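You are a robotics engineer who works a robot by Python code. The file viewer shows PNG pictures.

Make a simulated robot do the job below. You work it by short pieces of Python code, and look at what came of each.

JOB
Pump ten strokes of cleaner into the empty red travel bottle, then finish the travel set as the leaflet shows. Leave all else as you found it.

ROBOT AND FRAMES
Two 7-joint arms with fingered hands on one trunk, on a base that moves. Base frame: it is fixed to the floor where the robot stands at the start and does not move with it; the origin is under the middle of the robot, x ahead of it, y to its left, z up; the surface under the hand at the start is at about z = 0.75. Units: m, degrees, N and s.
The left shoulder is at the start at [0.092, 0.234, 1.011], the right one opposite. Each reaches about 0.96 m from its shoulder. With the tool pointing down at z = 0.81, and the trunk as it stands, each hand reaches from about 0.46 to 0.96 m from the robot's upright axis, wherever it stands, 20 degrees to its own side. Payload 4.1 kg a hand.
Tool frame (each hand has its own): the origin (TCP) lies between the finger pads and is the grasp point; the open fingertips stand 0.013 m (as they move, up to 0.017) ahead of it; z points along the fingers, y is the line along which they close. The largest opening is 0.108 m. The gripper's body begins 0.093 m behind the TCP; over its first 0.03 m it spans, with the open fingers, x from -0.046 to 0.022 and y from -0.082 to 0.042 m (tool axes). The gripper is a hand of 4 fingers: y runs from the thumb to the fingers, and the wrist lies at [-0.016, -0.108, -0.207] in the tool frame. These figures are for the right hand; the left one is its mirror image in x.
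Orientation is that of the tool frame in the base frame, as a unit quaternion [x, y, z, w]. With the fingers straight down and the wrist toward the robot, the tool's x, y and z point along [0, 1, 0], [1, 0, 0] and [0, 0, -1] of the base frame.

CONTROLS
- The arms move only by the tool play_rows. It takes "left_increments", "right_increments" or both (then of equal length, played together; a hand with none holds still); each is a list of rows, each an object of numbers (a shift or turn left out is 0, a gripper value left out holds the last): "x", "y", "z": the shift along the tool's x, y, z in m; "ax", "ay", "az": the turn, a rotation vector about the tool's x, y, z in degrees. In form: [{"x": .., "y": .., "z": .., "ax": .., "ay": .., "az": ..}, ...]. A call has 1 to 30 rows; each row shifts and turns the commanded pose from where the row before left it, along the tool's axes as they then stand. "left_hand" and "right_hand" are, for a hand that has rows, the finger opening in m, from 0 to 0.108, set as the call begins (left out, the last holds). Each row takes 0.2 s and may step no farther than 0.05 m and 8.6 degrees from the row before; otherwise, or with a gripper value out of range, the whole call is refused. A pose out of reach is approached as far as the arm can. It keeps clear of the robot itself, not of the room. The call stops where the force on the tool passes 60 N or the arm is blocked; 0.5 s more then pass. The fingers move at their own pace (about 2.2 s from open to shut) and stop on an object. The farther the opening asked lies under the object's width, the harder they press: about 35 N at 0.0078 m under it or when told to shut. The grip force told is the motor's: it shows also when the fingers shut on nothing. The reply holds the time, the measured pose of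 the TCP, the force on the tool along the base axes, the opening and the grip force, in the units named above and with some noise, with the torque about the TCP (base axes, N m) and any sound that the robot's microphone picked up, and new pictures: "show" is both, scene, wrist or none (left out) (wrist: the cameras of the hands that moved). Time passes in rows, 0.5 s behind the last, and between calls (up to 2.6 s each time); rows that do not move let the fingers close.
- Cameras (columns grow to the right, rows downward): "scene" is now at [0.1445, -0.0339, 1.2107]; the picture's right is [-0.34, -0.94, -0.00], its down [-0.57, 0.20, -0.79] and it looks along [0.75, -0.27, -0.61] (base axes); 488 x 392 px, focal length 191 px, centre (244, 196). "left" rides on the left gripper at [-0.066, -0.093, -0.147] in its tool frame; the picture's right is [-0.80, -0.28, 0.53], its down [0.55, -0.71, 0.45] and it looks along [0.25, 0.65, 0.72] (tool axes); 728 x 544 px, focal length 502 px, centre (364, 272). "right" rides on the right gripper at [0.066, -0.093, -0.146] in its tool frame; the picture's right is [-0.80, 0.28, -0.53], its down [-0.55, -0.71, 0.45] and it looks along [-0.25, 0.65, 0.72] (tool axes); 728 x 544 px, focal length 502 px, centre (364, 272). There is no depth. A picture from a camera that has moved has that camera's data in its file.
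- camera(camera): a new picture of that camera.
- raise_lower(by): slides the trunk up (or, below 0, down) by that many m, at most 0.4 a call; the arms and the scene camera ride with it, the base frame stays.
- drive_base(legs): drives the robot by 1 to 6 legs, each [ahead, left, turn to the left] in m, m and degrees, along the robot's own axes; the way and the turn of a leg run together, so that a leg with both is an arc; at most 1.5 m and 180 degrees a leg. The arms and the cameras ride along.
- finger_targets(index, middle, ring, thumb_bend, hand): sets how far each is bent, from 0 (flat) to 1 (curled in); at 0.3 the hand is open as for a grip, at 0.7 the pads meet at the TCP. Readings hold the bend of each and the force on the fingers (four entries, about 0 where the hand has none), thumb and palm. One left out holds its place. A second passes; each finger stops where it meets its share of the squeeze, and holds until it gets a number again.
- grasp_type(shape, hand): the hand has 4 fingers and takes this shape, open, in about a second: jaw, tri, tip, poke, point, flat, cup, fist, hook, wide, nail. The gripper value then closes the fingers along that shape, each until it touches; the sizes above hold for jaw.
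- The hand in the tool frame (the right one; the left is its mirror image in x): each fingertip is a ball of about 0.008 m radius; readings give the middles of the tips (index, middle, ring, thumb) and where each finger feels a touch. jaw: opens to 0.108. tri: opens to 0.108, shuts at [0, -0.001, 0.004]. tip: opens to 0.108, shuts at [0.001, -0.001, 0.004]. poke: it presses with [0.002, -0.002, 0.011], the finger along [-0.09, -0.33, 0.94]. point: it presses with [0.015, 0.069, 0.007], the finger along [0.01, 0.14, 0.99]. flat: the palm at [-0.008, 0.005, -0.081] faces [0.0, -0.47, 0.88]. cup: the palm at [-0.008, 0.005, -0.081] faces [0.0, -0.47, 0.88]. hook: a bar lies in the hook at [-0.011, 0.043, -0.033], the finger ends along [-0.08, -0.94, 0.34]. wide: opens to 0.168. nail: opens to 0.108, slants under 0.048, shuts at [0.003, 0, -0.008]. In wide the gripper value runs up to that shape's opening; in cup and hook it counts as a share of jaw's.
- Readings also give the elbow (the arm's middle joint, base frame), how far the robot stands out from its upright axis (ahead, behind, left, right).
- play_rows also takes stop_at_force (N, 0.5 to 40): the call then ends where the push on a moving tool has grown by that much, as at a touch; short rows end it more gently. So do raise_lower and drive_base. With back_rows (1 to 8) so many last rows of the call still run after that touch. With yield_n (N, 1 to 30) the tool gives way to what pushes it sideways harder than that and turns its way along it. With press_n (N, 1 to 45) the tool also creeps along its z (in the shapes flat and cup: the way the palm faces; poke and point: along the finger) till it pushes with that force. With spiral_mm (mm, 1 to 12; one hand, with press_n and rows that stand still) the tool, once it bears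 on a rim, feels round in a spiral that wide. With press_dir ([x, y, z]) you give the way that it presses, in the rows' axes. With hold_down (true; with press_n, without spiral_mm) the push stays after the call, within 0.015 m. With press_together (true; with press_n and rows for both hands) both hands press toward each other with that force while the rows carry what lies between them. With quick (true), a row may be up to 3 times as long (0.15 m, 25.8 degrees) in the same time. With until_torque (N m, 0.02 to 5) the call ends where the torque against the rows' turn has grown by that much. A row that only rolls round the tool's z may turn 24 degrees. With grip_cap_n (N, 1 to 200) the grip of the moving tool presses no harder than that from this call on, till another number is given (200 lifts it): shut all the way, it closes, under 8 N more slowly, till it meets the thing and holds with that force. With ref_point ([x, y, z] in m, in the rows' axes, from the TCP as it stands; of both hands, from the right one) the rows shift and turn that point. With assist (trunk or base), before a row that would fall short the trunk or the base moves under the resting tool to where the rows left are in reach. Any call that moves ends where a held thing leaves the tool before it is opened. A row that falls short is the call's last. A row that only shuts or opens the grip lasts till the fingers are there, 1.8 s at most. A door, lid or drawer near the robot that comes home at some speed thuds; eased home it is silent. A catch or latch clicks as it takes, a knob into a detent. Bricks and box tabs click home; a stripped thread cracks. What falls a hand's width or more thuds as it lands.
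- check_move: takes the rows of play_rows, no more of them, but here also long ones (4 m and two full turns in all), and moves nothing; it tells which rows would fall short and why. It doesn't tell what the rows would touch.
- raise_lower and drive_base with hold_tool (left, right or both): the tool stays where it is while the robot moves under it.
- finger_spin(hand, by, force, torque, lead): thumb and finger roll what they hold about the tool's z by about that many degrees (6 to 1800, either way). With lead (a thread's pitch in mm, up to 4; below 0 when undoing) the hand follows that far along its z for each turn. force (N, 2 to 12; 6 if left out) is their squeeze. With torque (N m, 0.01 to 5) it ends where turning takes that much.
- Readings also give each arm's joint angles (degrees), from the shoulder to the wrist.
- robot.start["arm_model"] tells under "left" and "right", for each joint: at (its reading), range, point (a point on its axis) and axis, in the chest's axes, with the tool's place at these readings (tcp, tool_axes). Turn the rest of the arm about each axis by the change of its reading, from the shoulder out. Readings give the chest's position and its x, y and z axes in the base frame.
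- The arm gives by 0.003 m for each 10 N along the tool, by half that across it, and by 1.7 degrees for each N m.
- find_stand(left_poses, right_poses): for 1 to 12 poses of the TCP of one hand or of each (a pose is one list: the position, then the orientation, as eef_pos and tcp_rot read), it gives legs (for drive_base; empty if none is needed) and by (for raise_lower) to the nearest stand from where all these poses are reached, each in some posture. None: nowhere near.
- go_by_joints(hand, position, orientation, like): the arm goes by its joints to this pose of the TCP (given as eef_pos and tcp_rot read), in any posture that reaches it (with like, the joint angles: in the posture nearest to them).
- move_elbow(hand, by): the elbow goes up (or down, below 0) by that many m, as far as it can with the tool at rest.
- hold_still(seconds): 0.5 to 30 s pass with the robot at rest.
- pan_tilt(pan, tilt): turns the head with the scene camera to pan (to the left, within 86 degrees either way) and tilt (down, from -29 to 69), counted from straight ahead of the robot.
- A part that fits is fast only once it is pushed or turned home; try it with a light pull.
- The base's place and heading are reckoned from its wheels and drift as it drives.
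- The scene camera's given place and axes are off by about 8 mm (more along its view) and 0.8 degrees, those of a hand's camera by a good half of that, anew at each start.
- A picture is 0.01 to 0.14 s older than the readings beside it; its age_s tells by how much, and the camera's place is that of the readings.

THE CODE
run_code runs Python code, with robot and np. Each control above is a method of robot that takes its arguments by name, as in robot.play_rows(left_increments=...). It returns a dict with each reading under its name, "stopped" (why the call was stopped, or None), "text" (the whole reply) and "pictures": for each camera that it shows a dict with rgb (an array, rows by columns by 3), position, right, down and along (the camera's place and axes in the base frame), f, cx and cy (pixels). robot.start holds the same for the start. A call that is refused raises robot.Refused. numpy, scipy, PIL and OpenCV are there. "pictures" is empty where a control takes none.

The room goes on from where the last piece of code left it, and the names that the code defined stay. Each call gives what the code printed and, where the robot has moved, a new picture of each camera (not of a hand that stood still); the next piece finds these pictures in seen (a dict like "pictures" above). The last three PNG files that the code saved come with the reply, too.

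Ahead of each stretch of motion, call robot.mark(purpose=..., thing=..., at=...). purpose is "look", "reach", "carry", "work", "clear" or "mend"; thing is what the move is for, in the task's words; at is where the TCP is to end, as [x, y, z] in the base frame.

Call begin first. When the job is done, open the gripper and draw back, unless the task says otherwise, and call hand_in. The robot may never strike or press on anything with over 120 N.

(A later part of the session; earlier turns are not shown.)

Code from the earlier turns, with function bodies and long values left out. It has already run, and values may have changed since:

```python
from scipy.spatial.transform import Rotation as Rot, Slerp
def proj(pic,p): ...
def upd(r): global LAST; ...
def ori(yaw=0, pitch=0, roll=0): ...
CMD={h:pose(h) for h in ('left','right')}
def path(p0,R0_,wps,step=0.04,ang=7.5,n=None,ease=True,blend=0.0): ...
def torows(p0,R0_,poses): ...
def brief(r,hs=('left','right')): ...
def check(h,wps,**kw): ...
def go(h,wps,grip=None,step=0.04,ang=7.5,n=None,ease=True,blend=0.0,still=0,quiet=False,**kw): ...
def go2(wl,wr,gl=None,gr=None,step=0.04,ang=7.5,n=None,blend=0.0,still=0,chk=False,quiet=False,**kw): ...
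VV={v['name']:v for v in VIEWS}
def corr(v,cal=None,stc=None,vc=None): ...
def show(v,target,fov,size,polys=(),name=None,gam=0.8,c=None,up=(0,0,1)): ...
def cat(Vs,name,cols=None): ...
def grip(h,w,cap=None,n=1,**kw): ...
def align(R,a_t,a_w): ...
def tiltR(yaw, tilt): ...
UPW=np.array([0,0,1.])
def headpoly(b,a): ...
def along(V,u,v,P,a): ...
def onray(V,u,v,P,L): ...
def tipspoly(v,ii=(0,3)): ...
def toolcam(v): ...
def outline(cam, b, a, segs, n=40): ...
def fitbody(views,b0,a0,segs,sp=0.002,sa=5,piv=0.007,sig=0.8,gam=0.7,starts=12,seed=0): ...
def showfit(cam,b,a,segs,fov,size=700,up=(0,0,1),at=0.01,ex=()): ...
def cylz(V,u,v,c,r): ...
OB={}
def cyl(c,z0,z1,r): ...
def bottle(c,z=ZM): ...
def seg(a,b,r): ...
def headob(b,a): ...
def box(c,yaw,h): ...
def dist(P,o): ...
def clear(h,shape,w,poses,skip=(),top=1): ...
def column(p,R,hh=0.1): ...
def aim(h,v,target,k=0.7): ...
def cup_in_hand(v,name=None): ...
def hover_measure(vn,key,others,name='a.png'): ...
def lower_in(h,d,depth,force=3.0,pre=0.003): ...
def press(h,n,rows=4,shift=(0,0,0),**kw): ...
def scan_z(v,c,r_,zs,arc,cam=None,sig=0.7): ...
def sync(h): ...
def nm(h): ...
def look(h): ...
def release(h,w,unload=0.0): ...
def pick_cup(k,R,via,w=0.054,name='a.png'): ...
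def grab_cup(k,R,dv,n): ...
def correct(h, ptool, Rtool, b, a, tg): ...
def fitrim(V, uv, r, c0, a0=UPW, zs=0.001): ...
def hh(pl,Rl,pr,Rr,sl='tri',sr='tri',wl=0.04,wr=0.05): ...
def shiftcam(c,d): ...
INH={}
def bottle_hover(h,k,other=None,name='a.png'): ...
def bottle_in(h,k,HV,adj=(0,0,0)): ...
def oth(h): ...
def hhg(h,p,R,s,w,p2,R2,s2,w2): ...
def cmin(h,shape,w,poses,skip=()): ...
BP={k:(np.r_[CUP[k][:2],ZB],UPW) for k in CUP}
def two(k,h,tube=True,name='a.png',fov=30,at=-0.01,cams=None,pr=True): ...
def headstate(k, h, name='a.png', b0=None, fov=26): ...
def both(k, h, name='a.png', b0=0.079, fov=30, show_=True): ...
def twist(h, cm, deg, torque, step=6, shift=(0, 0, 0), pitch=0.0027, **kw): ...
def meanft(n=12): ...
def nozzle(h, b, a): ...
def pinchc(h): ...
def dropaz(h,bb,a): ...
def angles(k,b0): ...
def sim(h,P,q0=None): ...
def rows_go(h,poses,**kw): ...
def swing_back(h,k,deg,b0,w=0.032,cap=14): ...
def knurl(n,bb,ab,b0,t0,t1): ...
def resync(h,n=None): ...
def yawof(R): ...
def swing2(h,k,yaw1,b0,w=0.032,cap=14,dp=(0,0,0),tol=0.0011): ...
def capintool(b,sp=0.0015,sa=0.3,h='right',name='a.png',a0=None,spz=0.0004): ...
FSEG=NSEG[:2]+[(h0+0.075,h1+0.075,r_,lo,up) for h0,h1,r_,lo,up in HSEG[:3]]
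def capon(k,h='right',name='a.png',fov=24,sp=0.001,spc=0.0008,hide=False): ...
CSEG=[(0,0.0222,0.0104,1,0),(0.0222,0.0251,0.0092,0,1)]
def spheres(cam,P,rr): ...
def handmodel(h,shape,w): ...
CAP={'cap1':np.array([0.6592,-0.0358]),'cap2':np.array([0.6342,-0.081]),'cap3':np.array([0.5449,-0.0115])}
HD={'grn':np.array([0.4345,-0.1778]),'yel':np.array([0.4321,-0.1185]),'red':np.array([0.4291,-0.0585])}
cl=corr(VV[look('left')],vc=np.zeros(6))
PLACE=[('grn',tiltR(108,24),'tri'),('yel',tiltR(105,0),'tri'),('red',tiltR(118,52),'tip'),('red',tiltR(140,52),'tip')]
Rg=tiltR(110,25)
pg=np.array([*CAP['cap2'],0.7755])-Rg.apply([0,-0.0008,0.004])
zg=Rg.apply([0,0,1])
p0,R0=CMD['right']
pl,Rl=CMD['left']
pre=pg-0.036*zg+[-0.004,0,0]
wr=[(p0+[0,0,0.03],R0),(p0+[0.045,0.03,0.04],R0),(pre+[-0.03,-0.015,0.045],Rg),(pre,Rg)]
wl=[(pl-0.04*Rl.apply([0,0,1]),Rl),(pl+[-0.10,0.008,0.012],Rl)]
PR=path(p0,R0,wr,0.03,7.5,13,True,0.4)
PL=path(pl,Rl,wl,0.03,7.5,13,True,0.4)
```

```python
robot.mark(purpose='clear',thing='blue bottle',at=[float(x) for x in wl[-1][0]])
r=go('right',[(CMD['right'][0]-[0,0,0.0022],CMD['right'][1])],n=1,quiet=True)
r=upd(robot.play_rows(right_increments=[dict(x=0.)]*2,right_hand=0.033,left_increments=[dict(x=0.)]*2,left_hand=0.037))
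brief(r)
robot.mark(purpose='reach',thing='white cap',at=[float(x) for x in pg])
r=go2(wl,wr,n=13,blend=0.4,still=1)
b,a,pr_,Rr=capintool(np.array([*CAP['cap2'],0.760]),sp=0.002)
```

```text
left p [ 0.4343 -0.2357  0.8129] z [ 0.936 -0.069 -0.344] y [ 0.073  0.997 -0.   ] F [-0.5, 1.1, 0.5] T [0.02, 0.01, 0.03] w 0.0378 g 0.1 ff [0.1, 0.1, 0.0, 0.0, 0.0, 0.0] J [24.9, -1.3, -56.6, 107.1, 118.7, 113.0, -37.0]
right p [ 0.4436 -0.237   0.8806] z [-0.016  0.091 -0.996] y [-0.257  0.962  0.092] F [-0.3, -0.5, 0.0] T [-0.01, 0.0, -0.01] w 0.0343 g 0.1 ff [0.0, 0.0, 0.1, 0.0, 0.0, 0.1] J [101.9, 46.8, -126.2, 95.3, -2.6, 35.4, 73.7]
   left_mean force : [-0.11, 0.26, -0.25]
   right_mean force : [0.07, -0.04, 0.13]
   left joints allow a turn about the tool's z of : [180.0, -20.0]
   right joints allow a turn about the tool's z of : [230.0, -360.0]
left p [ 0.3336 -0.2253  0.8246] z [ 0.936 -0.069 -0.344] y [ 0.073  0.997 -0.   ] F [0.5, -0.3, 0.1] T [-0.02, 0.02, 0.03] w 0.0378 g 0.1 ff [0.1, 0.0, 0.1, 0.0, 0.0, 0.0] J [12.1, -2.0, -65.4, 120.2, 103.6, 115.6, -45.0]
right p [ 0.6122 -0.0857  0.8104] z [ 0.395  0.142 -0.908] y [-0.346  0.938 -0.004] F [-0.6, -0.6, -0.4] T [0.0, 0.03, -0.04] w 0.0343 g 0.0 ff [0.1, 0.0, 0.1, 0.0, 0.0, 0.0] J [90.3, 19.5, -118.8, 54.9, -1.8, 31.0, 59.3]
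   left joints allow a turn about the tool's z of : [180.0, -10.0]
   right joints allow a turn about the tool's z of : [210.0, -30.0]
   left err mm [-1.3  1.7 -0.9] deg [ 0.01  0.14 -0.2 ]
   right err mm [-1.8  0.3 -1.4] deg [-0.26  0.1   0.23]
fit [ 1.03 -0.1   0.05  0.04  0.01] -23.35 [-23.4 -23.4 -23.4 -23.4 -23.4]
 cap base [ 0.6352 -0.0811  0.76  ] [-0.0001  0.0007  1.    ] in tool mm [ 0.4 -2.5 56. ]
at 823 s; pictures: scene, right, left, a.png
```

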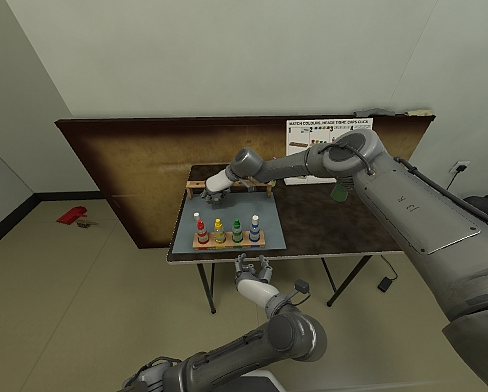

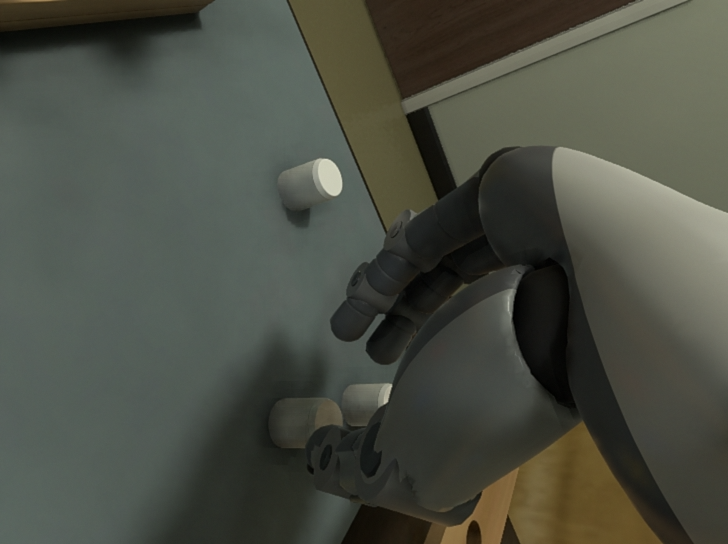

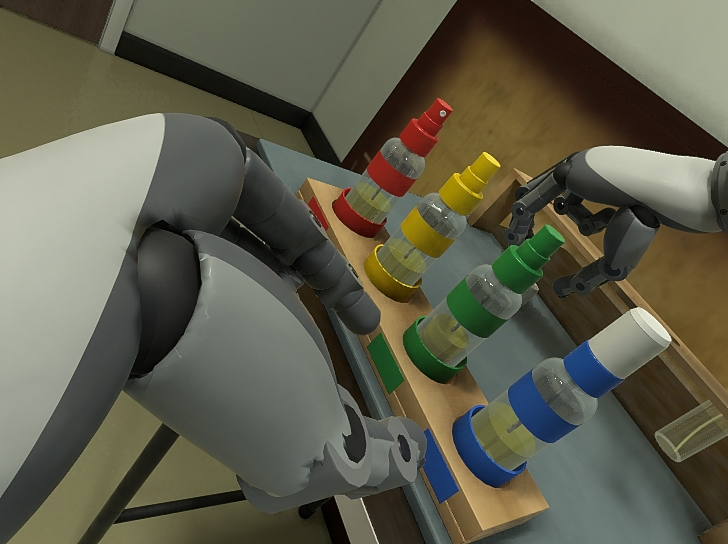

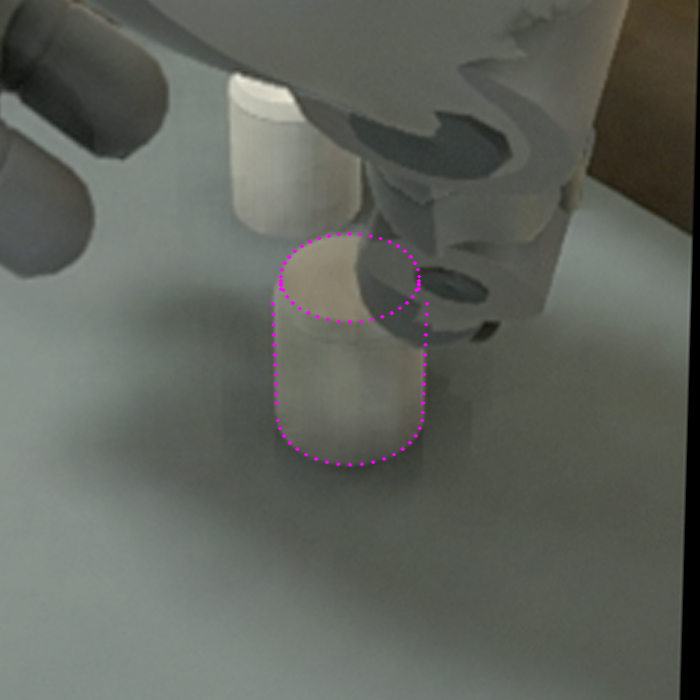

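```python
d=b+[0,0,0.0155]-(pr_+Rr.apply([0.0,-0.0008,0.004]));print(d)
p0,R0=CMD['right']
r=go('right',[(p0+d-0.018*zg,R0),(p0+d,R0)],step=0.008,ease=False,stop_at_force=4)
b,a,pr_,Rr=capintool(b);print('pinch point in tool',(Rr.inv().apply(b+[0,0,0.0155]-pr_)*1000).round(1))
```

```text
[ 0.0208  0.0056 -0.0319]
right p [ 0.632  -0.0798  0.7789] z [ 0.393  0.141 -0.908] y [-0.344  0.939 -0.003] F [-0.4, 0.0, 0.0] T [-0.02, 0.01, 0.0] w 0.0343 g 0.0 ff [0.1, 0.1, 0.0, 0.0, 0.0, 0.0] J [85.7, 13.1, -120.1, 41.2, 0.7, 36.9, 56.5]
   right joints allow a turn about the tool's z of : [140.0, -10.0]
   err mm [-2.8  0.6 -0.9] deg [-0.25  0.21  0.12]
fit [-0.37  0.09  0.15  0.08  0.02] -25.61 [-25.6 -25.6 -25.6 -25.6 -25.6]
 cap base [ 0.6349 -0.081   0.7602] [-0.0002  0.0015  1.    ] in tool mm [ 6.7 -1.7 18.1]
pinch point in tool [ 0.2 -1.8  4.1]
at 830 s; pictures: scene, right, a.png
```

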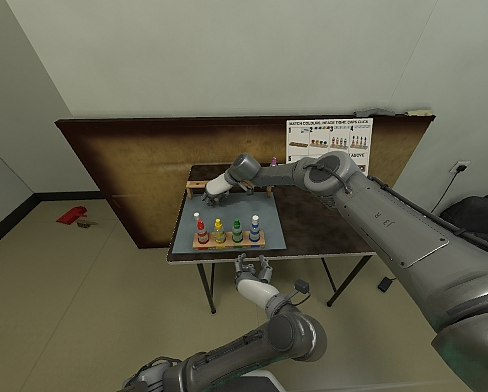

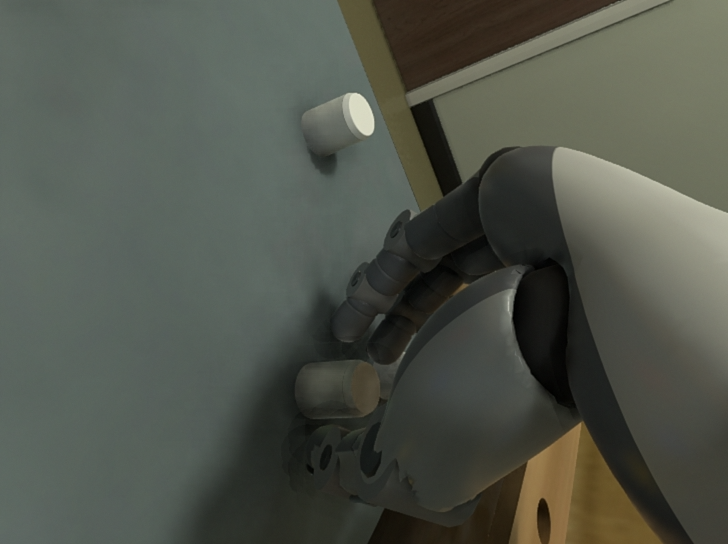

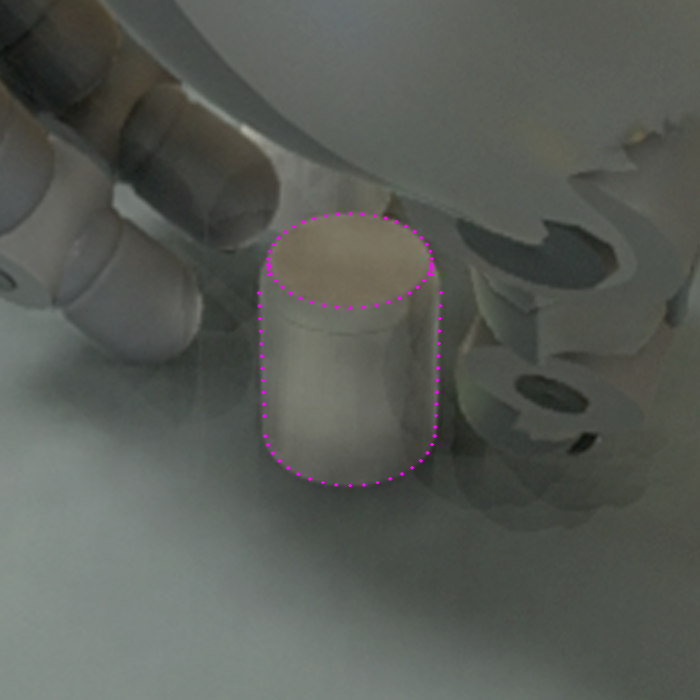

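```python
r=grip('right',0.0,cap=12)
b,a,pr_,Rr=capintool(b,sa=3)
cl=corr(VV[look('left')],vc=np.zeros(6));Vs=[]
for k_ in('grn','yel','red'):
    bb,ab=fitbody([cl],np.array([*HD[k_],0.7715]),UPW,FSEG,sp=[0.0015,0.0015,0.0005],sa=1.0,piv=0.06);BP[k_]=(bb,ab);print(k_,bb,ab,bb+0.108*ab)
    Vs.append(showfit(cl,bb,ab,FSEG,32,600,at=0.06))
cat(Vs,'b.png')
```

```text
right p [ 0.6322 -0.0799  0.7792] z [ 0.394  0.139 -0.909] y [-0.344  0.939 -0.005] F [1.2, -0.8, 0.2] T [0.0, 0.04, 0.02] w 0.0152 g 12.1 ff [2.4, 2.1, 0.0, 0.0, 5.0, 0.0] J [85.7, 13.1, -120.1, 41.2, 0.7, 36.9, 56.5]
   left_mean force : [0.06, -0.02, 0.11]
   right_mean force : [-0.18, 0.01, 0.03]
   right_touch : [[0.0059, 0.0089, 0.006], [-0.0061, 0.0073, 0.0019], None, [-0.0007, -0.0108, 0.003]]
   right joints allow a turn about the tool's z of : [140.0, -10.0]
   tips [[0.0093, 0.0132, 0.0037], [-0.0096, 0.012, 0.0042], [-0.0267, -0.0072, -0.0612], [-0.0001, -0.0169, 0.0031]]
fit [-0.65  1.44  0.    0.18  4.62] -24.07 [-24.1 -24.1 -24.1 -24.1 -24.1]
 cap base [ 0.6352 -0.0797  0.7602] [-0.0799  0.0112  0.9967] in tool mm [ 6.2 -0.5 18.7]
fit [-1.07  0.58 -0.22 -0.02  0.75] -34.92 [-34.9 -34.9 -34.9 -34.9 -34.9]
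grn [ 0.4342 -0.1773  0.7713] [-0.0131  0.0009  0.9999] [ 0.4328 -0.1772  0.8793]
fit [-1.31  1.41 -0.2  -0.45  0.63] -35.16 [-35.2 -35.2 -35.2 -35.2 -35.2]
yel [ 0.4315 -0.1167  0.7713] [-0.0117 -0.0068  0.9999] [ 0.4302 -0.1174  0.8793]
fit [ 0.02 -0.54 -0.32 -0.58  0.44] -35.32 [-35.3 -35.3 -35.3 -35.3 -35.3]
red [ 0.4296 -0.0585  0.7712] [-0.0087 -0.0094  0.9999] [ 0.4287 -0.0595  0.8792]
at 838 s; pictures: scene, right, a.png, b.png
```

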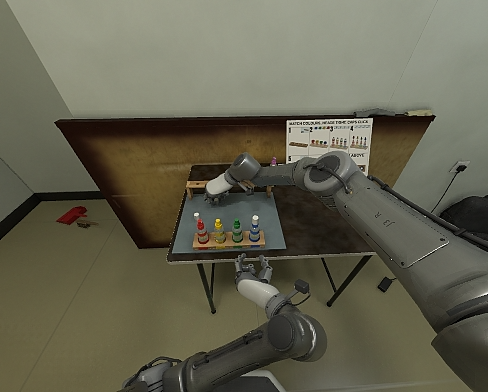

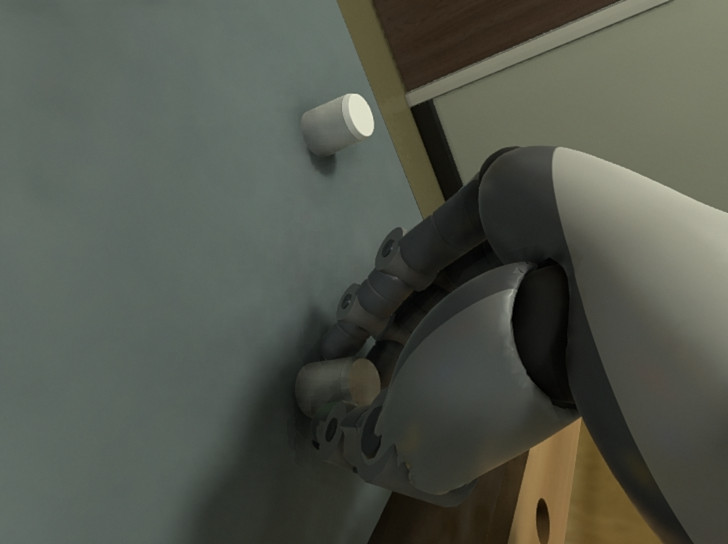

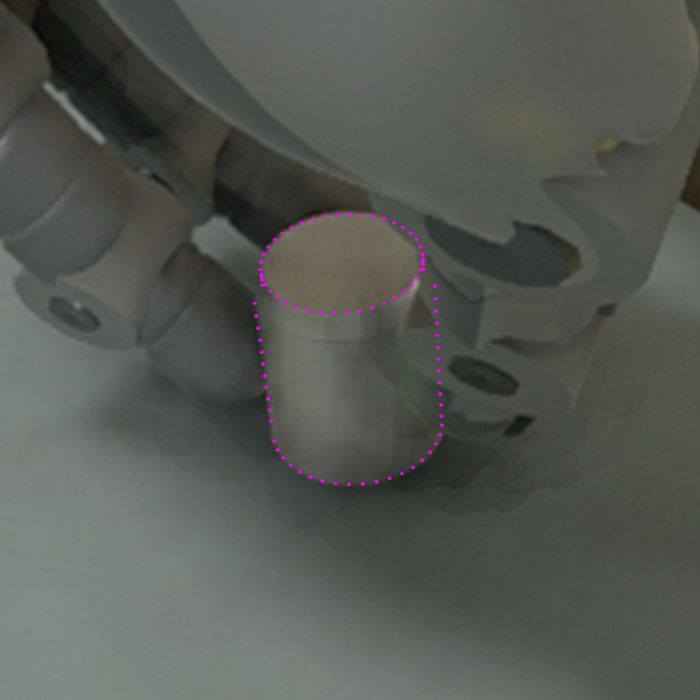

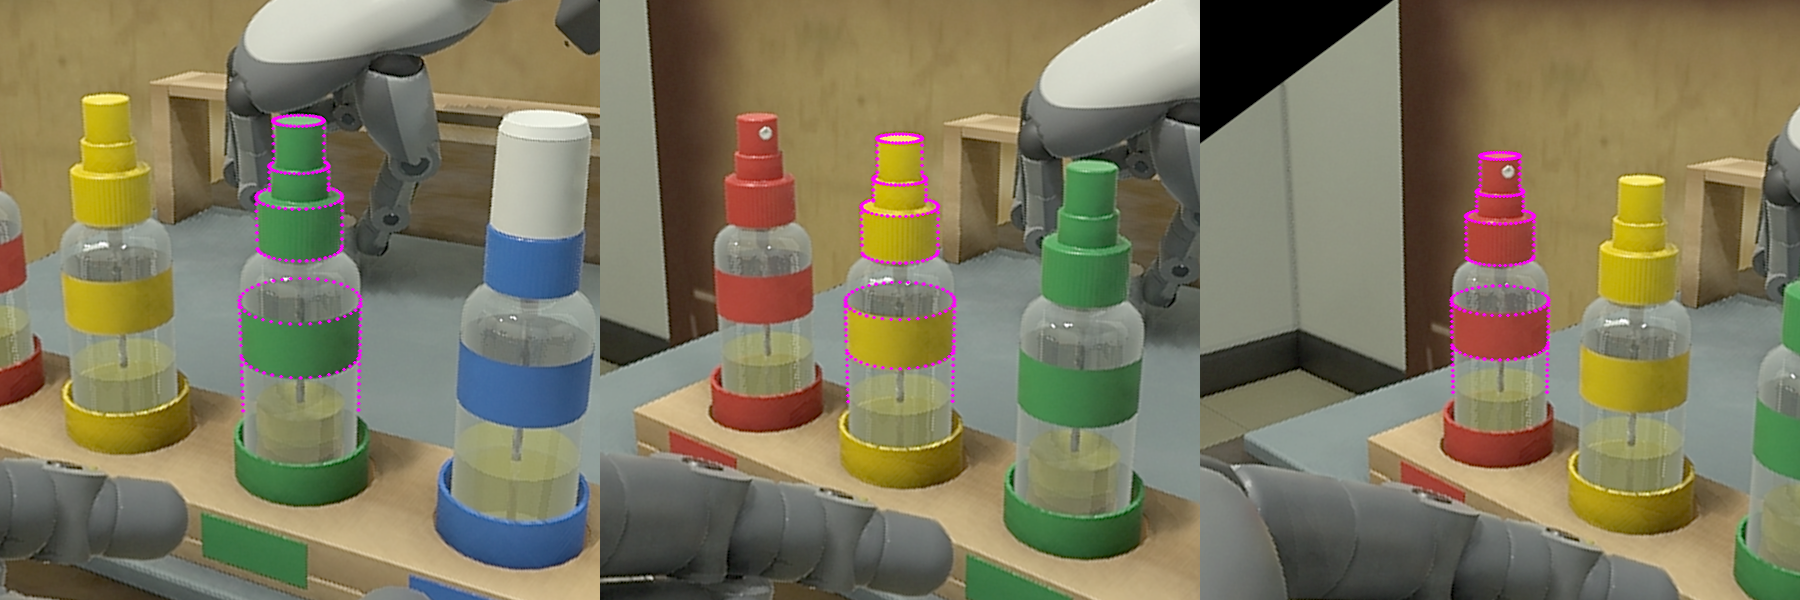

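```python
k='grn';bb,ab=BP[k];top=bb+0.108*UPW*1.0;top[:2]=(bb+0.07*ab)[:2]
OB.pop('cap2',None)
p0,R0=CMD['right']
Rn=align(R0,INH['right'][1],UPW);pn=top+[0,0,0.007]-Rn.apply(INH['right'][0])
wr=[(p0+[-0.003,0,0.008],R0),(p0+[-0.022,-0.006,0.045],R0),(pn+[0.07,0.03,0.006],Rn),(pn+[0.015,0.006,0.008],Rn),(pn,Rn)]
PR=path(p0,R0,wr,0.028,7.5,None,True,0.4);print(len(PR),clear('right','tri',0.015,PR,top=5),min(hh(*CMD['left'],*b_,'tip','tri',0.04,0.02)[0] for b_ in PR))
robot.mark(purpose='carry',thing='white cap',at=[float(x) for x in pn])
r=go('right',wr,step=0.028,blend=0.4,still=1)
CV=capon(k,spc=0.0012)
```

```text
12 13.6:Hgrn/index 15.1:mat/index 15.7:rack/ring 18.1:cap1/middle 25.1:table/index 97.4
right p [ 0.4305 -0.1789  0.9053] z [ 0.317  0.15  -0.936] y [-0.34   0.94   0.036] F [1.1, -0.1, 0.3] T [0.01, 0.0, -0.04] w 0.0125 g 12.2 ff [5.6, 4.7, 0.1, 0.1, 9.5, 0.0] J [104.3, 47.4, -121.4, 107.8, -12.4, 12.6, 71.7]
   right_touch : [[0.0071, 0.0078, 0.0046], [-0.0054, 0.0073, 0.0033], None, [0.0004, -0.0112, 0.0036]]
   right joints allow a turn about the tool's z of : [160.0, -180.0]
   err mm [-2.1 -1.2 -0.7] deg [ 0.02  0.23 -0.01]
fit [ 2.26  1.   -0.75 -0.36 -0.39] -57.32 [-57.3 -57.3 -57.3 -57.3 -57.3]
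fit [-0.12 -0.36  0.25 -2.61  3.59] -58.92 [-58.9 -58.9 -58.9 -58.9 -58.9]
 top [ 0.4352 -0.1764  0.8785] [-0.0069 -0.006   1.    ] 
 cap [ 0.432  -0.1792  0.8866] [-0.0619 -0.0395  0.9973] cap base over the collar mm 27.6 axis-cap mm [3.1 2.8 0. ] in tool [ 5.5 -0.6 18.7]
at 843 s; pictures: scene, right, a.png
```

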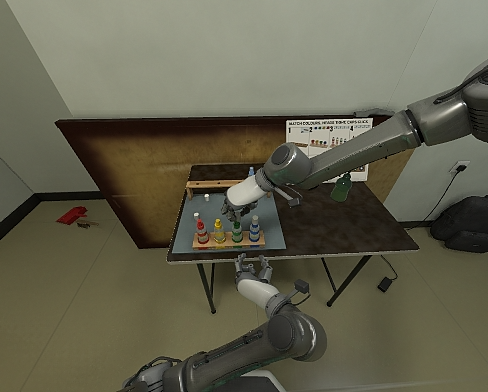

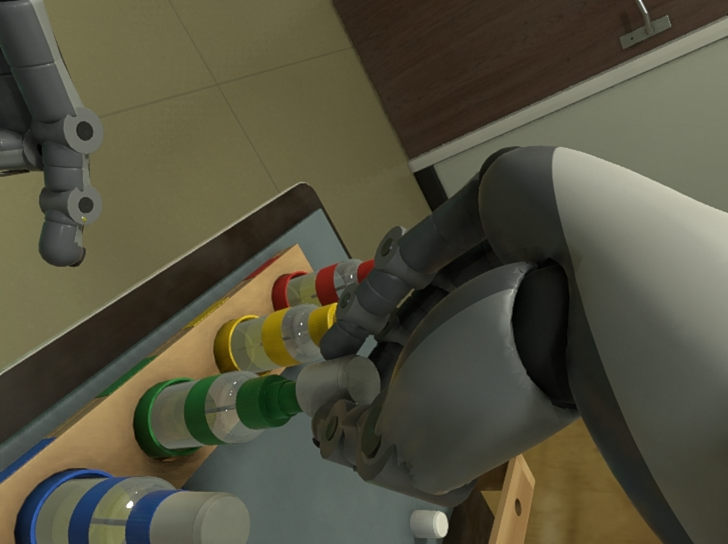

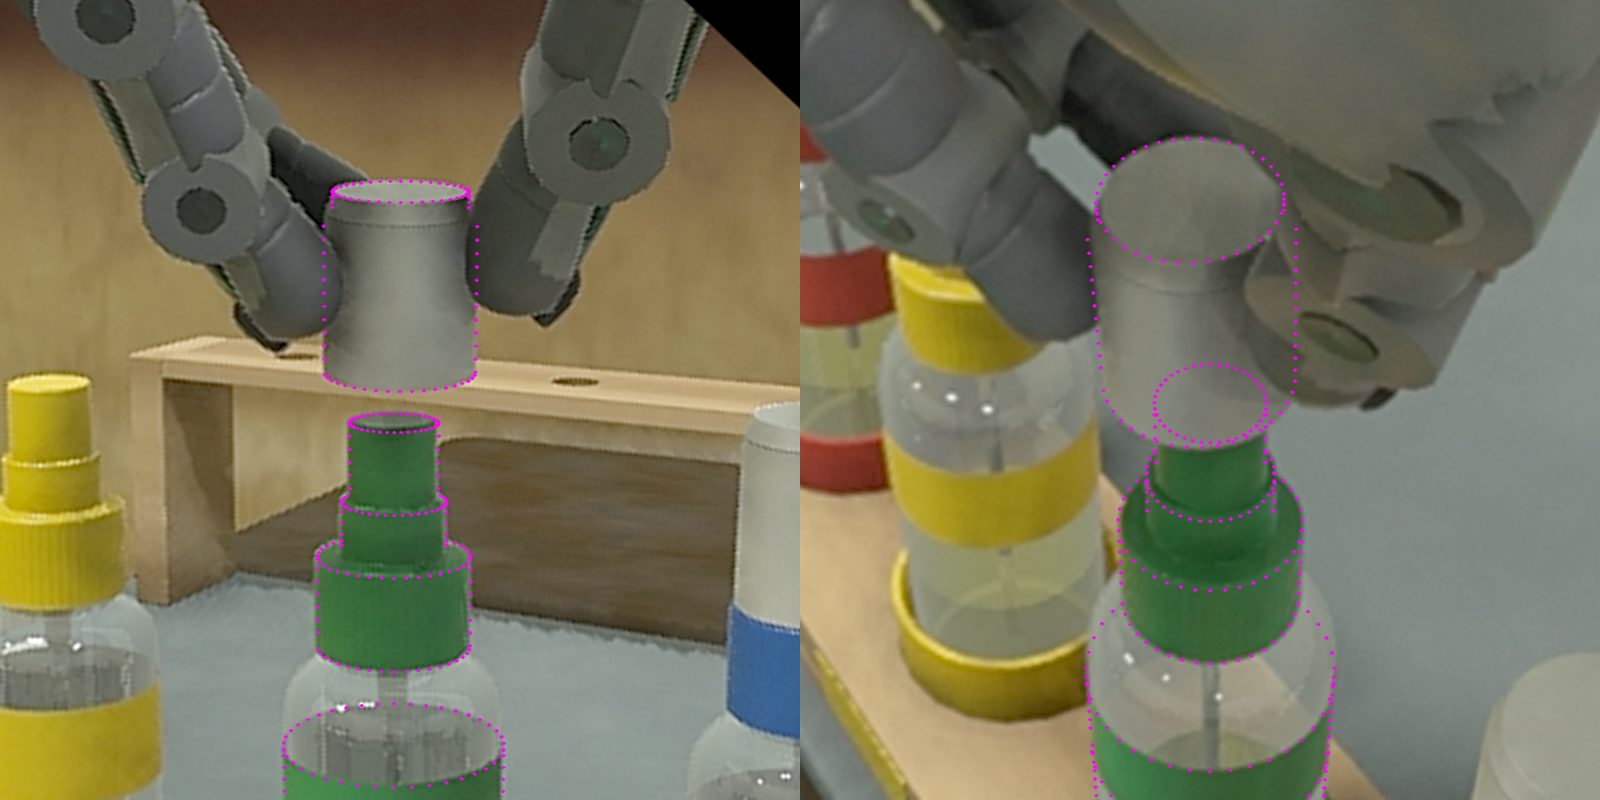

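```python
p,R,b,a,bb,ab,off=CV
pn,Rn=correct('right',p,R,b,a,b+off*0.9-[0,0,0.005])
r=go('right',[(pn,Rn)],n=3,ease=False,still=1)
CV=capon(k,spc=0.001)
```

```text
right p [ 0.4344 -0.1765  0.9012] z [ 0.26   0.111 -0.959] y [-0.339  0.941  0.017] F [-0.5, -0.1, 0.0] T [0.02, 0.0, -0.01] w 0.0132 g 11.9 ff [6.2, 5.6, 0.0, 0.1, 9.7, 0.1] J [105.8, 44.5, -123.1, 104.2, -10.2, 17.0, 73.5]
   right_touch : [[0.0067, 0.0083, 0.0048], [-0.0051, 0.0061, 0.0027], None, [0.0, -0.0105, 0.0032]]
   right joints allow a turn about the tool's z of : [160.0, -200.0]
   err mm [-2.3 -2.1  0.1] deg [-0.08  0.15 -0.01]
fit [ 0.71  0.05 -0.54  0.35 -0.2 ] -57.87 [-57.9 -57.9 -57.9 -57.9 -57.9]
fit [ 0.38 -0.25 -0.36 -0.44  0.53] -56.35 [-56.3 -56.3 -56.3 -56.3 -56.3]
 top [ 0.4361 -0.1762  0.878 ] [-0.0029 -0.0002  1.    ] 
 cap [ 0.436  -0.177   0.8814] [-0.0124 -0.0044  0.9999] cap base over the collar mm 22.9 axis-cap mm [0.1 0.9 0. ] in tool [ 5.2 -0.9 19.1]
at 850 s; pictures: scene, right, a.png
```

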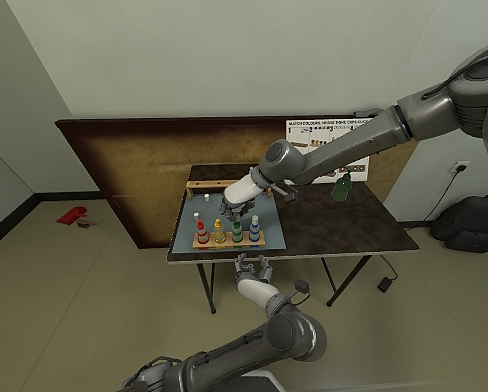

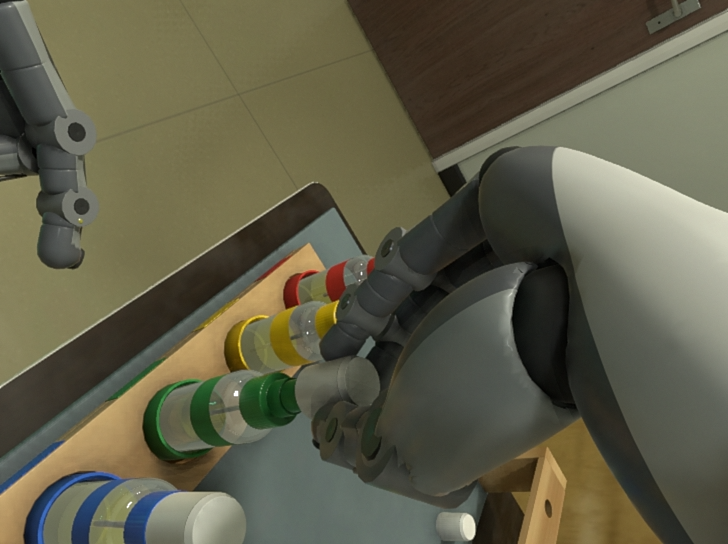

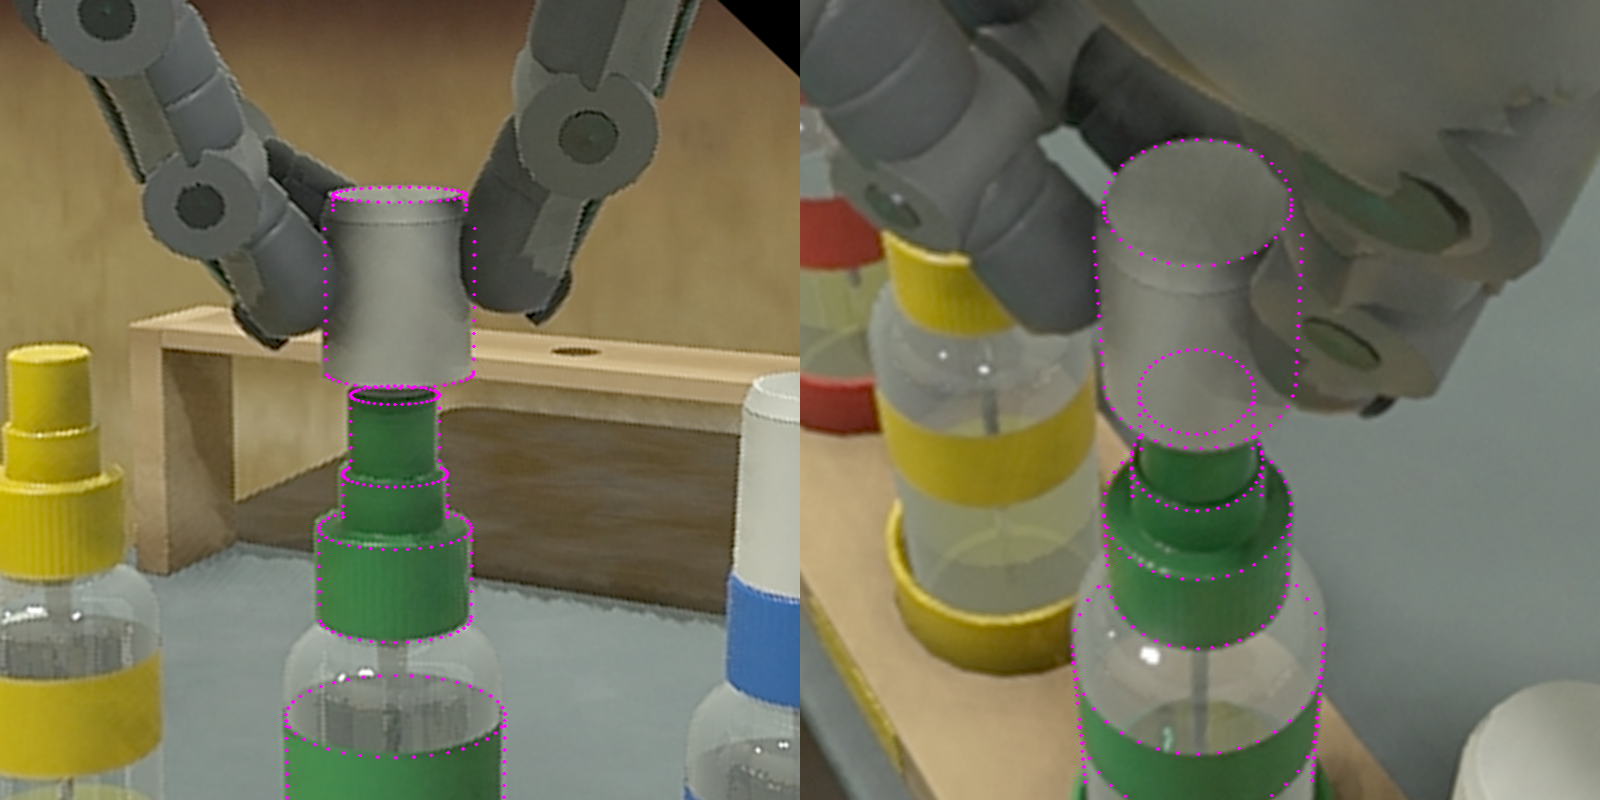

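```python
p,R,b,a,bb,ab,off=CV
p0,R0=CMD['right'];pn=p0+off*0.9
robot.mark(purpose='work',thing='white cap',at=[float(x) for x in pn-[0,0,0.023]])
r=go('right',[(pn-[0,0,0.002],R0),(pn-[0,0,0.0265],R0)],step=0.004,ease=False,stop_at_force=3.5)
CV=capon(k,hide=True)
```

```text
STOPPED: stopped in row 7 (right hand): the force on the tool changed by as much as was asked; the commanded pose now lies on the row's line, as far along as the tool got
right p [ 0.436  -0.1757  0.8788] z [ 0.26   0.111 -0.959] y [-0.339  0.941  0.017] F [-0.1, 1.0, 2.3] T [0.02, 0.0, -0.02] w 0.0136 g 11.8 ff [6.6, 5.8, 0.0, 0.0, 9.7, 0.0] J [103.1, 43.4, -122.8, 103.2, -10.6, 15.7, 72.3]
   right_touch : [[0.0053, 0.008, 0.0044], [-0.0049, 0.0067, 0.0035], None, [0.0001, -0.0113, 0.0029]]
   right joints allow a turn about the tool's z of : [160.0, -190.0]
   heard : snap
   stopped in row 7 (right hand) : the force on the tool changed by as much as was asked; the commanded pose now lies on the row's line, as far along as the tool got
   err mm [-0.7 -2.1  4.2] deg [-0.08  0.15 -0.01]
fit [ 0.17  0.27  0.22  0.66 -0.61] -64.44 [-64.4 -64.4 -64.4 -64.4 -64.4]
fit [ 0.31  0.12 -0.16  1.2  -1.69] -61.55 [-61.6 -61.6 -61.6 -61.6 -61.6]
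 top [ 0.4366 -0.1756  0.8782] [0.009  0.0102 0.9999] 
 cap [ 0.4361 -0.1761  0.8592] [0.0184 0.0128 0.9997] cap base over the collar mm 0.5 axis-cap mm [ 0.3  0.3 -0. ] in tool [ 5.3 -1.  19.2]
at 855 s; pictures: scene, right, a.png
```

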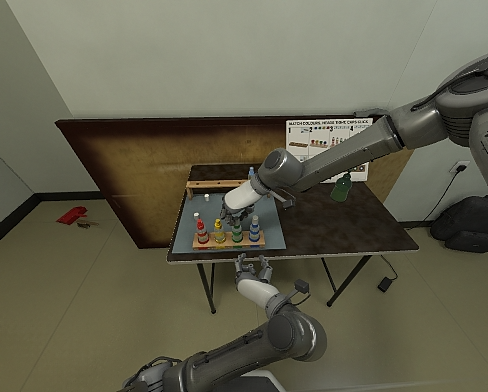

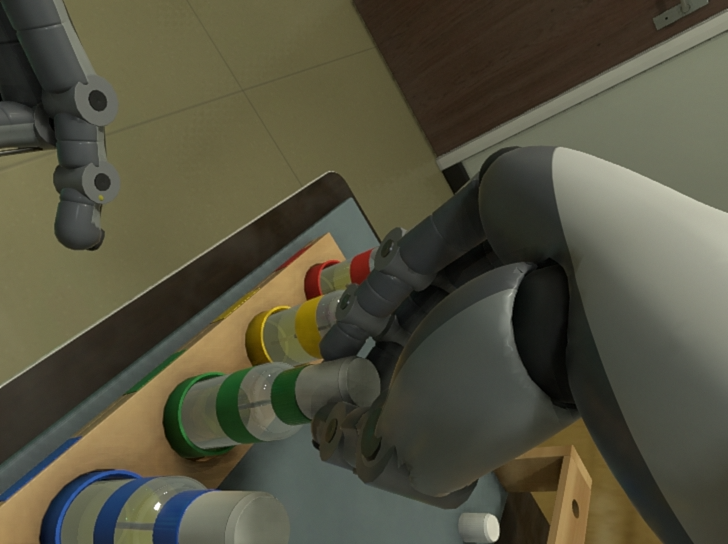

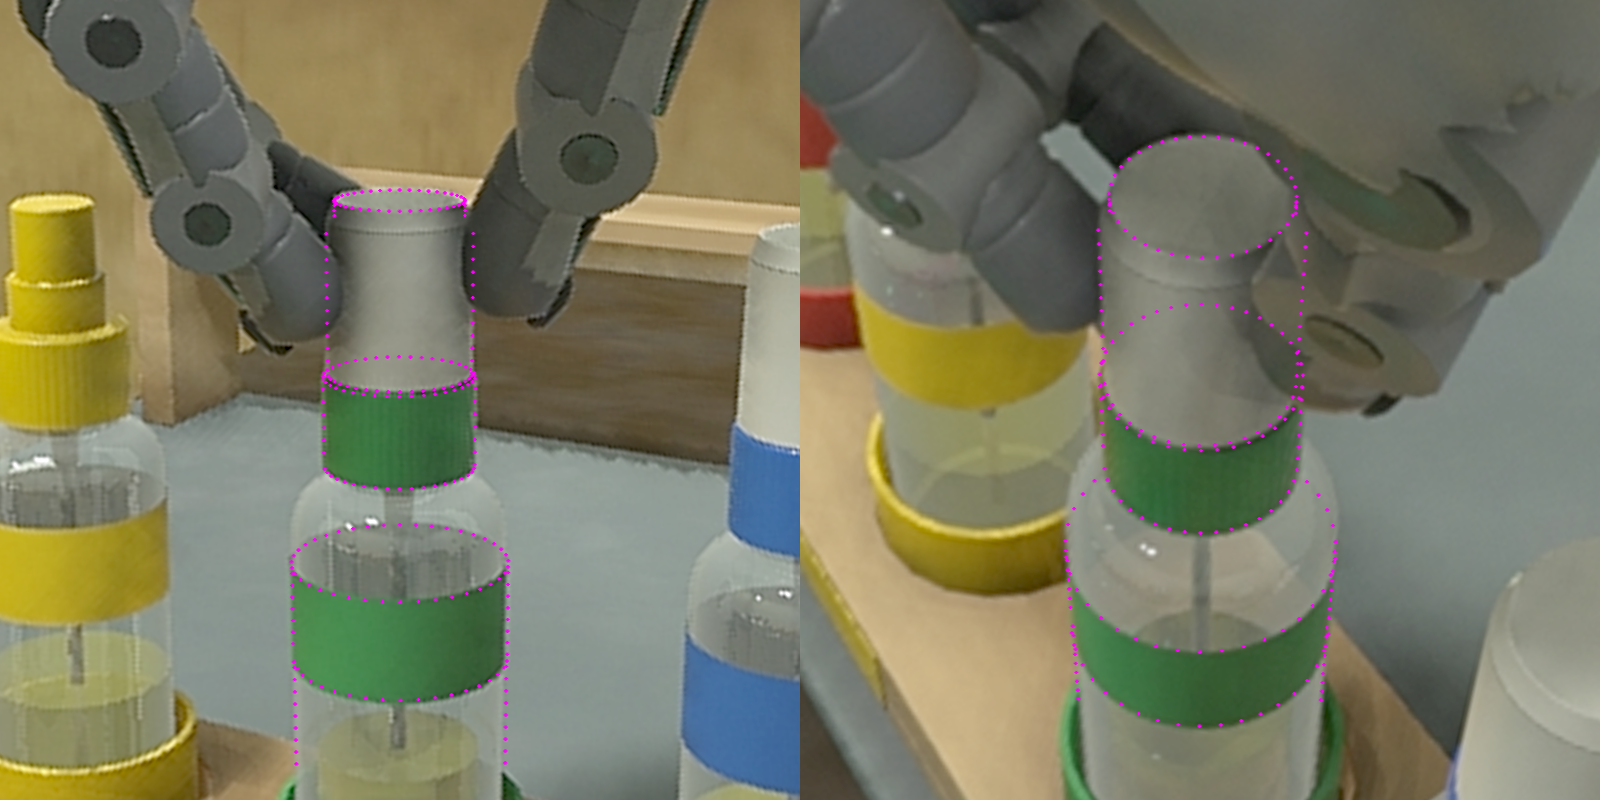

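```python
def pulltest(k,up=0.0035,name='a.png'):
    c0=corr(VV[look('left')],vc=np.zeros(6));p0,R0=CMD['right'];bb0,ab0=BP[k]
    SS=FSEG[:3]+[(h0+0.089,h1+0.089,r_,lo,u) for h0,h1,r_,lo,u in CSEG]
    b0_,a0_=fitbody([c0],bb0,ab0,FSEG[:3],sp=[0.0002,0.0002,0.0015],sa=0.3,piv=0.07)
    r=go('right',[(p0+[0,0,up],R0)],n=2,ease=False,still=2,quiet=True);print(r.get('right_mean force'),r.get('heard'))
    c1=corr(VV[look('left')],vc=np.zeros(6))
    b1_,a1_=fitbody([c1],b0_+[0,0,0.002],a0_,FSEG[:3],sp=[0.0004,0.0004,0.0015],sa=0.6,piv=0.07)
    print('bottle rose mm',round((b1_[2]-b0_[2])*1000,1))
    cat([show(None,bb0+[0,0,0.075],22,700,c=c) for c in(c0,c1)],name);return b1_[2]-b0_[2]
rise=pulltest(k)
```

```text
fit [-0.05  0.01  0.11 -0.05 -0.03] -32.03 [-32. -32. -32. -32. -32.]
[-0.04, -0.19, -0.35] None
fit [ 0.07 -0.31  0.49  0.41  0.49] -32.07 [-32.1 -32.1 -32.1 -32.1 -32.1]
bottle rose mm 2.5
at 863 s; pictures: scene, a.png
```

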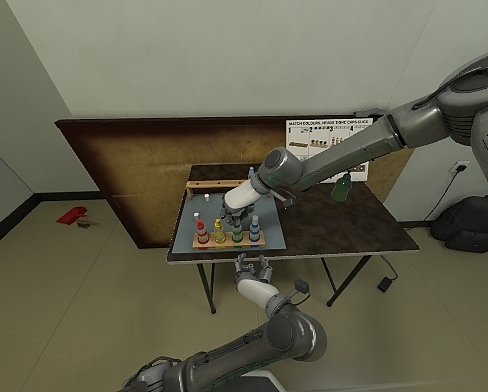

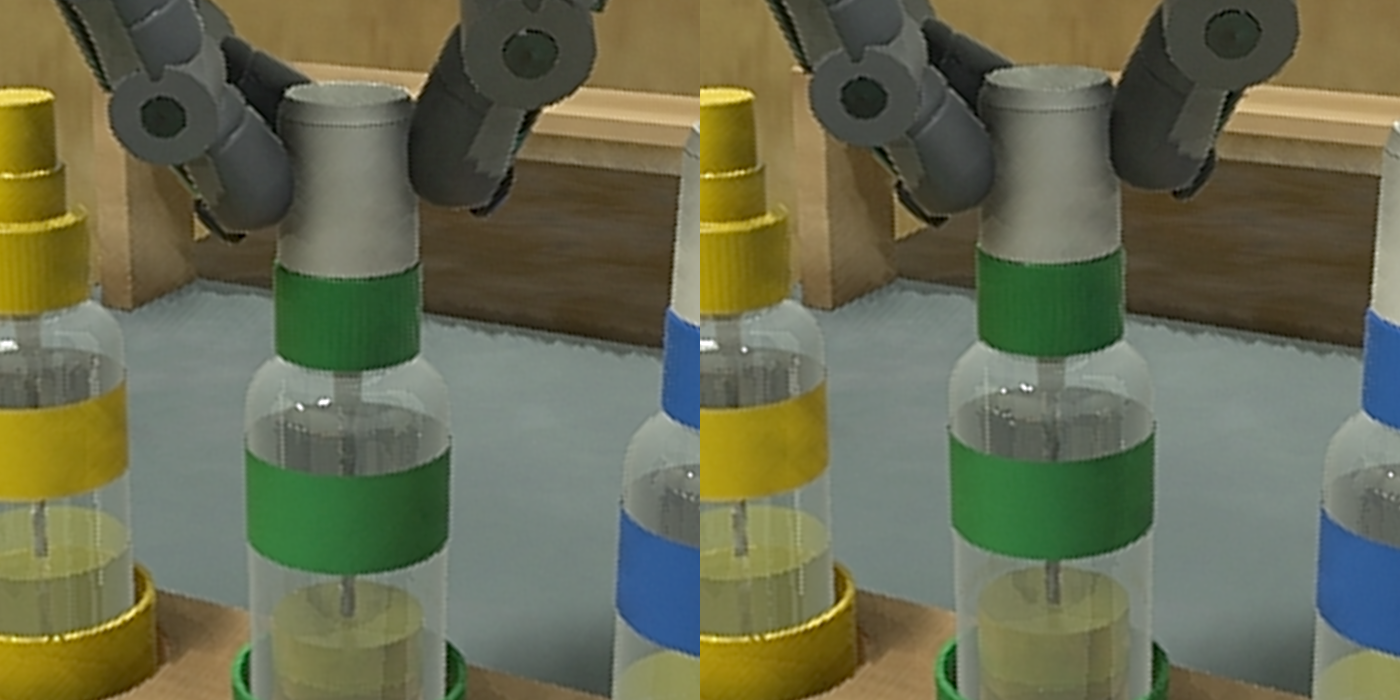

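```python
p0,R0=CMD['right']
robot.mark(purpose='clear',thing='green bottle',at=[float(x) for x in p0+[0,0,0.03]])
r=go('right',[(p0-[0,0,0.003],R0)],n=2,ease=False,quiet=True)
r=upd(robot.play_rows(right_increments=[dict(x=0.)]*2,right_hand=0.033))
OB['Hgrn']=[('cyl',np.array([0.4358,-0.1765]),0.8468,0.886,0.011)]
p0,R0=CMD['right']
Rg=ori(108);pg=np.array([*CAP['cap3'],0.7748])-Rg.apply([0,-0.0008,0.004]);pre=pg+[0,0,0.034]
wr=[(p0+[-0.002,0,0.032],R0),(p0+[0.045,0.04,0.036],R0),(pre+[-0.012,-0.02,0.05],Rg),(pre,Rg)]
PR=path(p0,R0,wr,0.028,7.5,None,True,0.4);print(len(PR),clear('right','tri',0.033,PR,top=5))
rr=check('right',wr+[(pg,Rg)],step=0.028,blend=0.4)
if 'every row' in rr['text']:
    robot.mark(purpose='reach',thing='white cap',at=[float(x) for x in pg])
    r=go('right',wr,step=0.028,blend=0.4,still=1)
    b,a,pr_,Rr=capintool(np.array([*CAP['cap3'],0.760]),sp=0.002)
```

```text
11 4.0:Hgrn/thumb 15.8:Hblu/thumb 16.4:Hyel/middle 19.2:cap3/thumb 24.6:bgrn/thumb
13 every row is in reach
right fingertips at the last pose, as now bent (base frame): [[0.527, 0.01, 0.775], [0.544, 0.017, 0.775], [0.572, -0.009, 0.839], [0.553, -0.033, 0.776]]
right p [ 0.5459 -0.0057  0.8139] z [ 0.    -0.002 -1.   ] y [-0.312  0.95  -0.002] F [-0.4, 0.3, -0.5] T [0.01, 0.03, 0.0] w 0.0349 g 0.0 ff [0.0, 0.1, 0.1, 0.0, 0.1, 0.1] J [90.0, -2.0, -132.2, 21.5, 6.0, 64.0, 84.3]
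   right joints allow a turn about the tool's z of : [70.0, 0.0]
   err mm [1.2 5.  1.1] deg [-0.11 -0.02  0.19]
fit [ 0.9   0.17 -0.03  0.13  0.24] -41.64 [-41.6 -41.6 -41.6 -41.6 -41.6]
 cap base [ 0.5458 -0.0114  0.76  ] [-0.0039  0.0027  1.    ] in tool mm [ 1.7 -3.8 54.5]
at 869 s; pictures: scene, right, a.png
```

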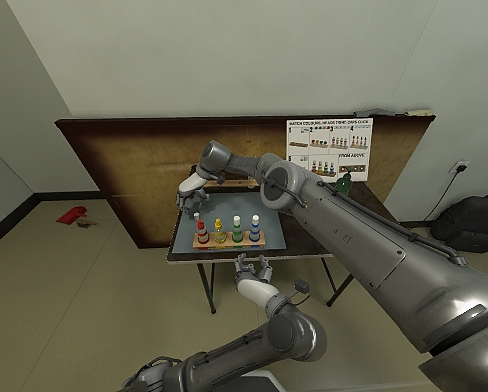

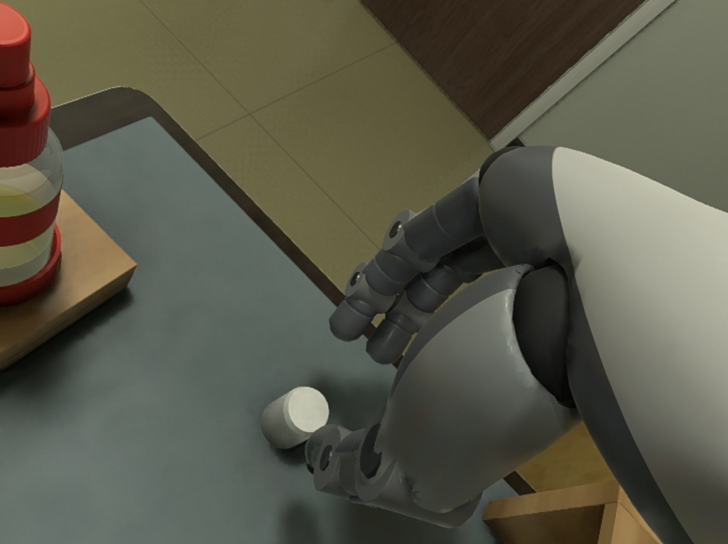

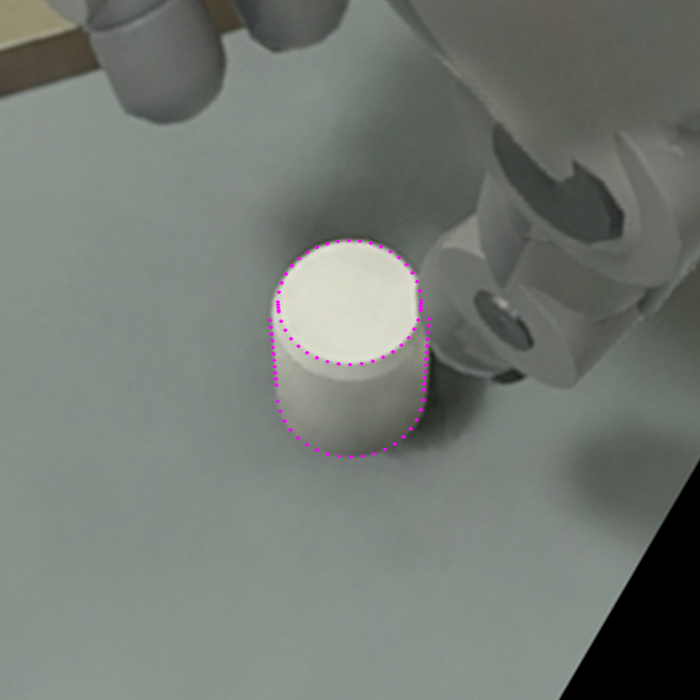

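```python
d=b+[0,0,0.0148]-(pr_+Rr.apply([0.0,-0.0008,0.004]));print(d)
p0,R0=CMD['right']
R1=R0*Rot.from_euler('x',4,degrees=True)
if R1.apply([0,0,-1])[1]>R0.apply([0,0,-1])[1]:R1=R0*Rot.from_euler('x',-4,degrees=True)
print(R1.apply([0,0,1]))
w_=[(p0+d*[1,1,0.3],R1),(p0+d,R1)]
rr=check('right',w_,step=0.009,ease=False)
if 'every row' in rr['text']:
    r=go('right',[w_[0],(p0+d+[0,0,0.002],R1)],step=0.009,ease=False,still=1,stop_at_force=4)
    b,a,pr_,Rr=capintool(b);print('pinch point in tool',(Rr.inv().apply(b+[0,0,0.0148]-pr_)*1000).round(1))
```

```text
[-0.0007 -0.0035 -0.0357]
[-0.0216  0.0663 -0.9976]
5 every row is in reach
right fingertips at the last pose, as now bent (base frame): [[0.526, 0.007, 0.775], [0.544, 0.014, 0.775], [0.572, -0.016, 0.837], [0.553, -0.036, 0.773]]
right p [ 0.5452 -0.0125  0.7793] z [-0.024  0.065 -0.998] y [-0.304  0.95   0.069] F [0.1, -0.1, -0.6] T [0.0, -0.02, 0.0] w 0.0349 g 0.1 ff [0.0, 0.1, 0.1, 0.0, 0.0, 0.0] J [83.3, -4.5, -134.6, 13.7, 10.9, 66.5, 80.1]
   right joints allow a turn about the tool's z of : [0.0, 0.0]
   err mm [1.2 1.7 0.2] deg [-0.08  0.18 -0.26]
fit [ 0.46 -0.04  0.05  0.09  0.13] -42.68 [-42.7 -42.7 -42.7 -42.7 -42.7]
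 cap base [ 0.5463 -0.0114  0.76  ] [-0.0021  0.0018  1.    ] in tool mm [-1.4 -1.4 19.2]
pinch point in tool [-1.4 -0.4  4.4]
at 872 s; pictures: scene, right, a.png
```

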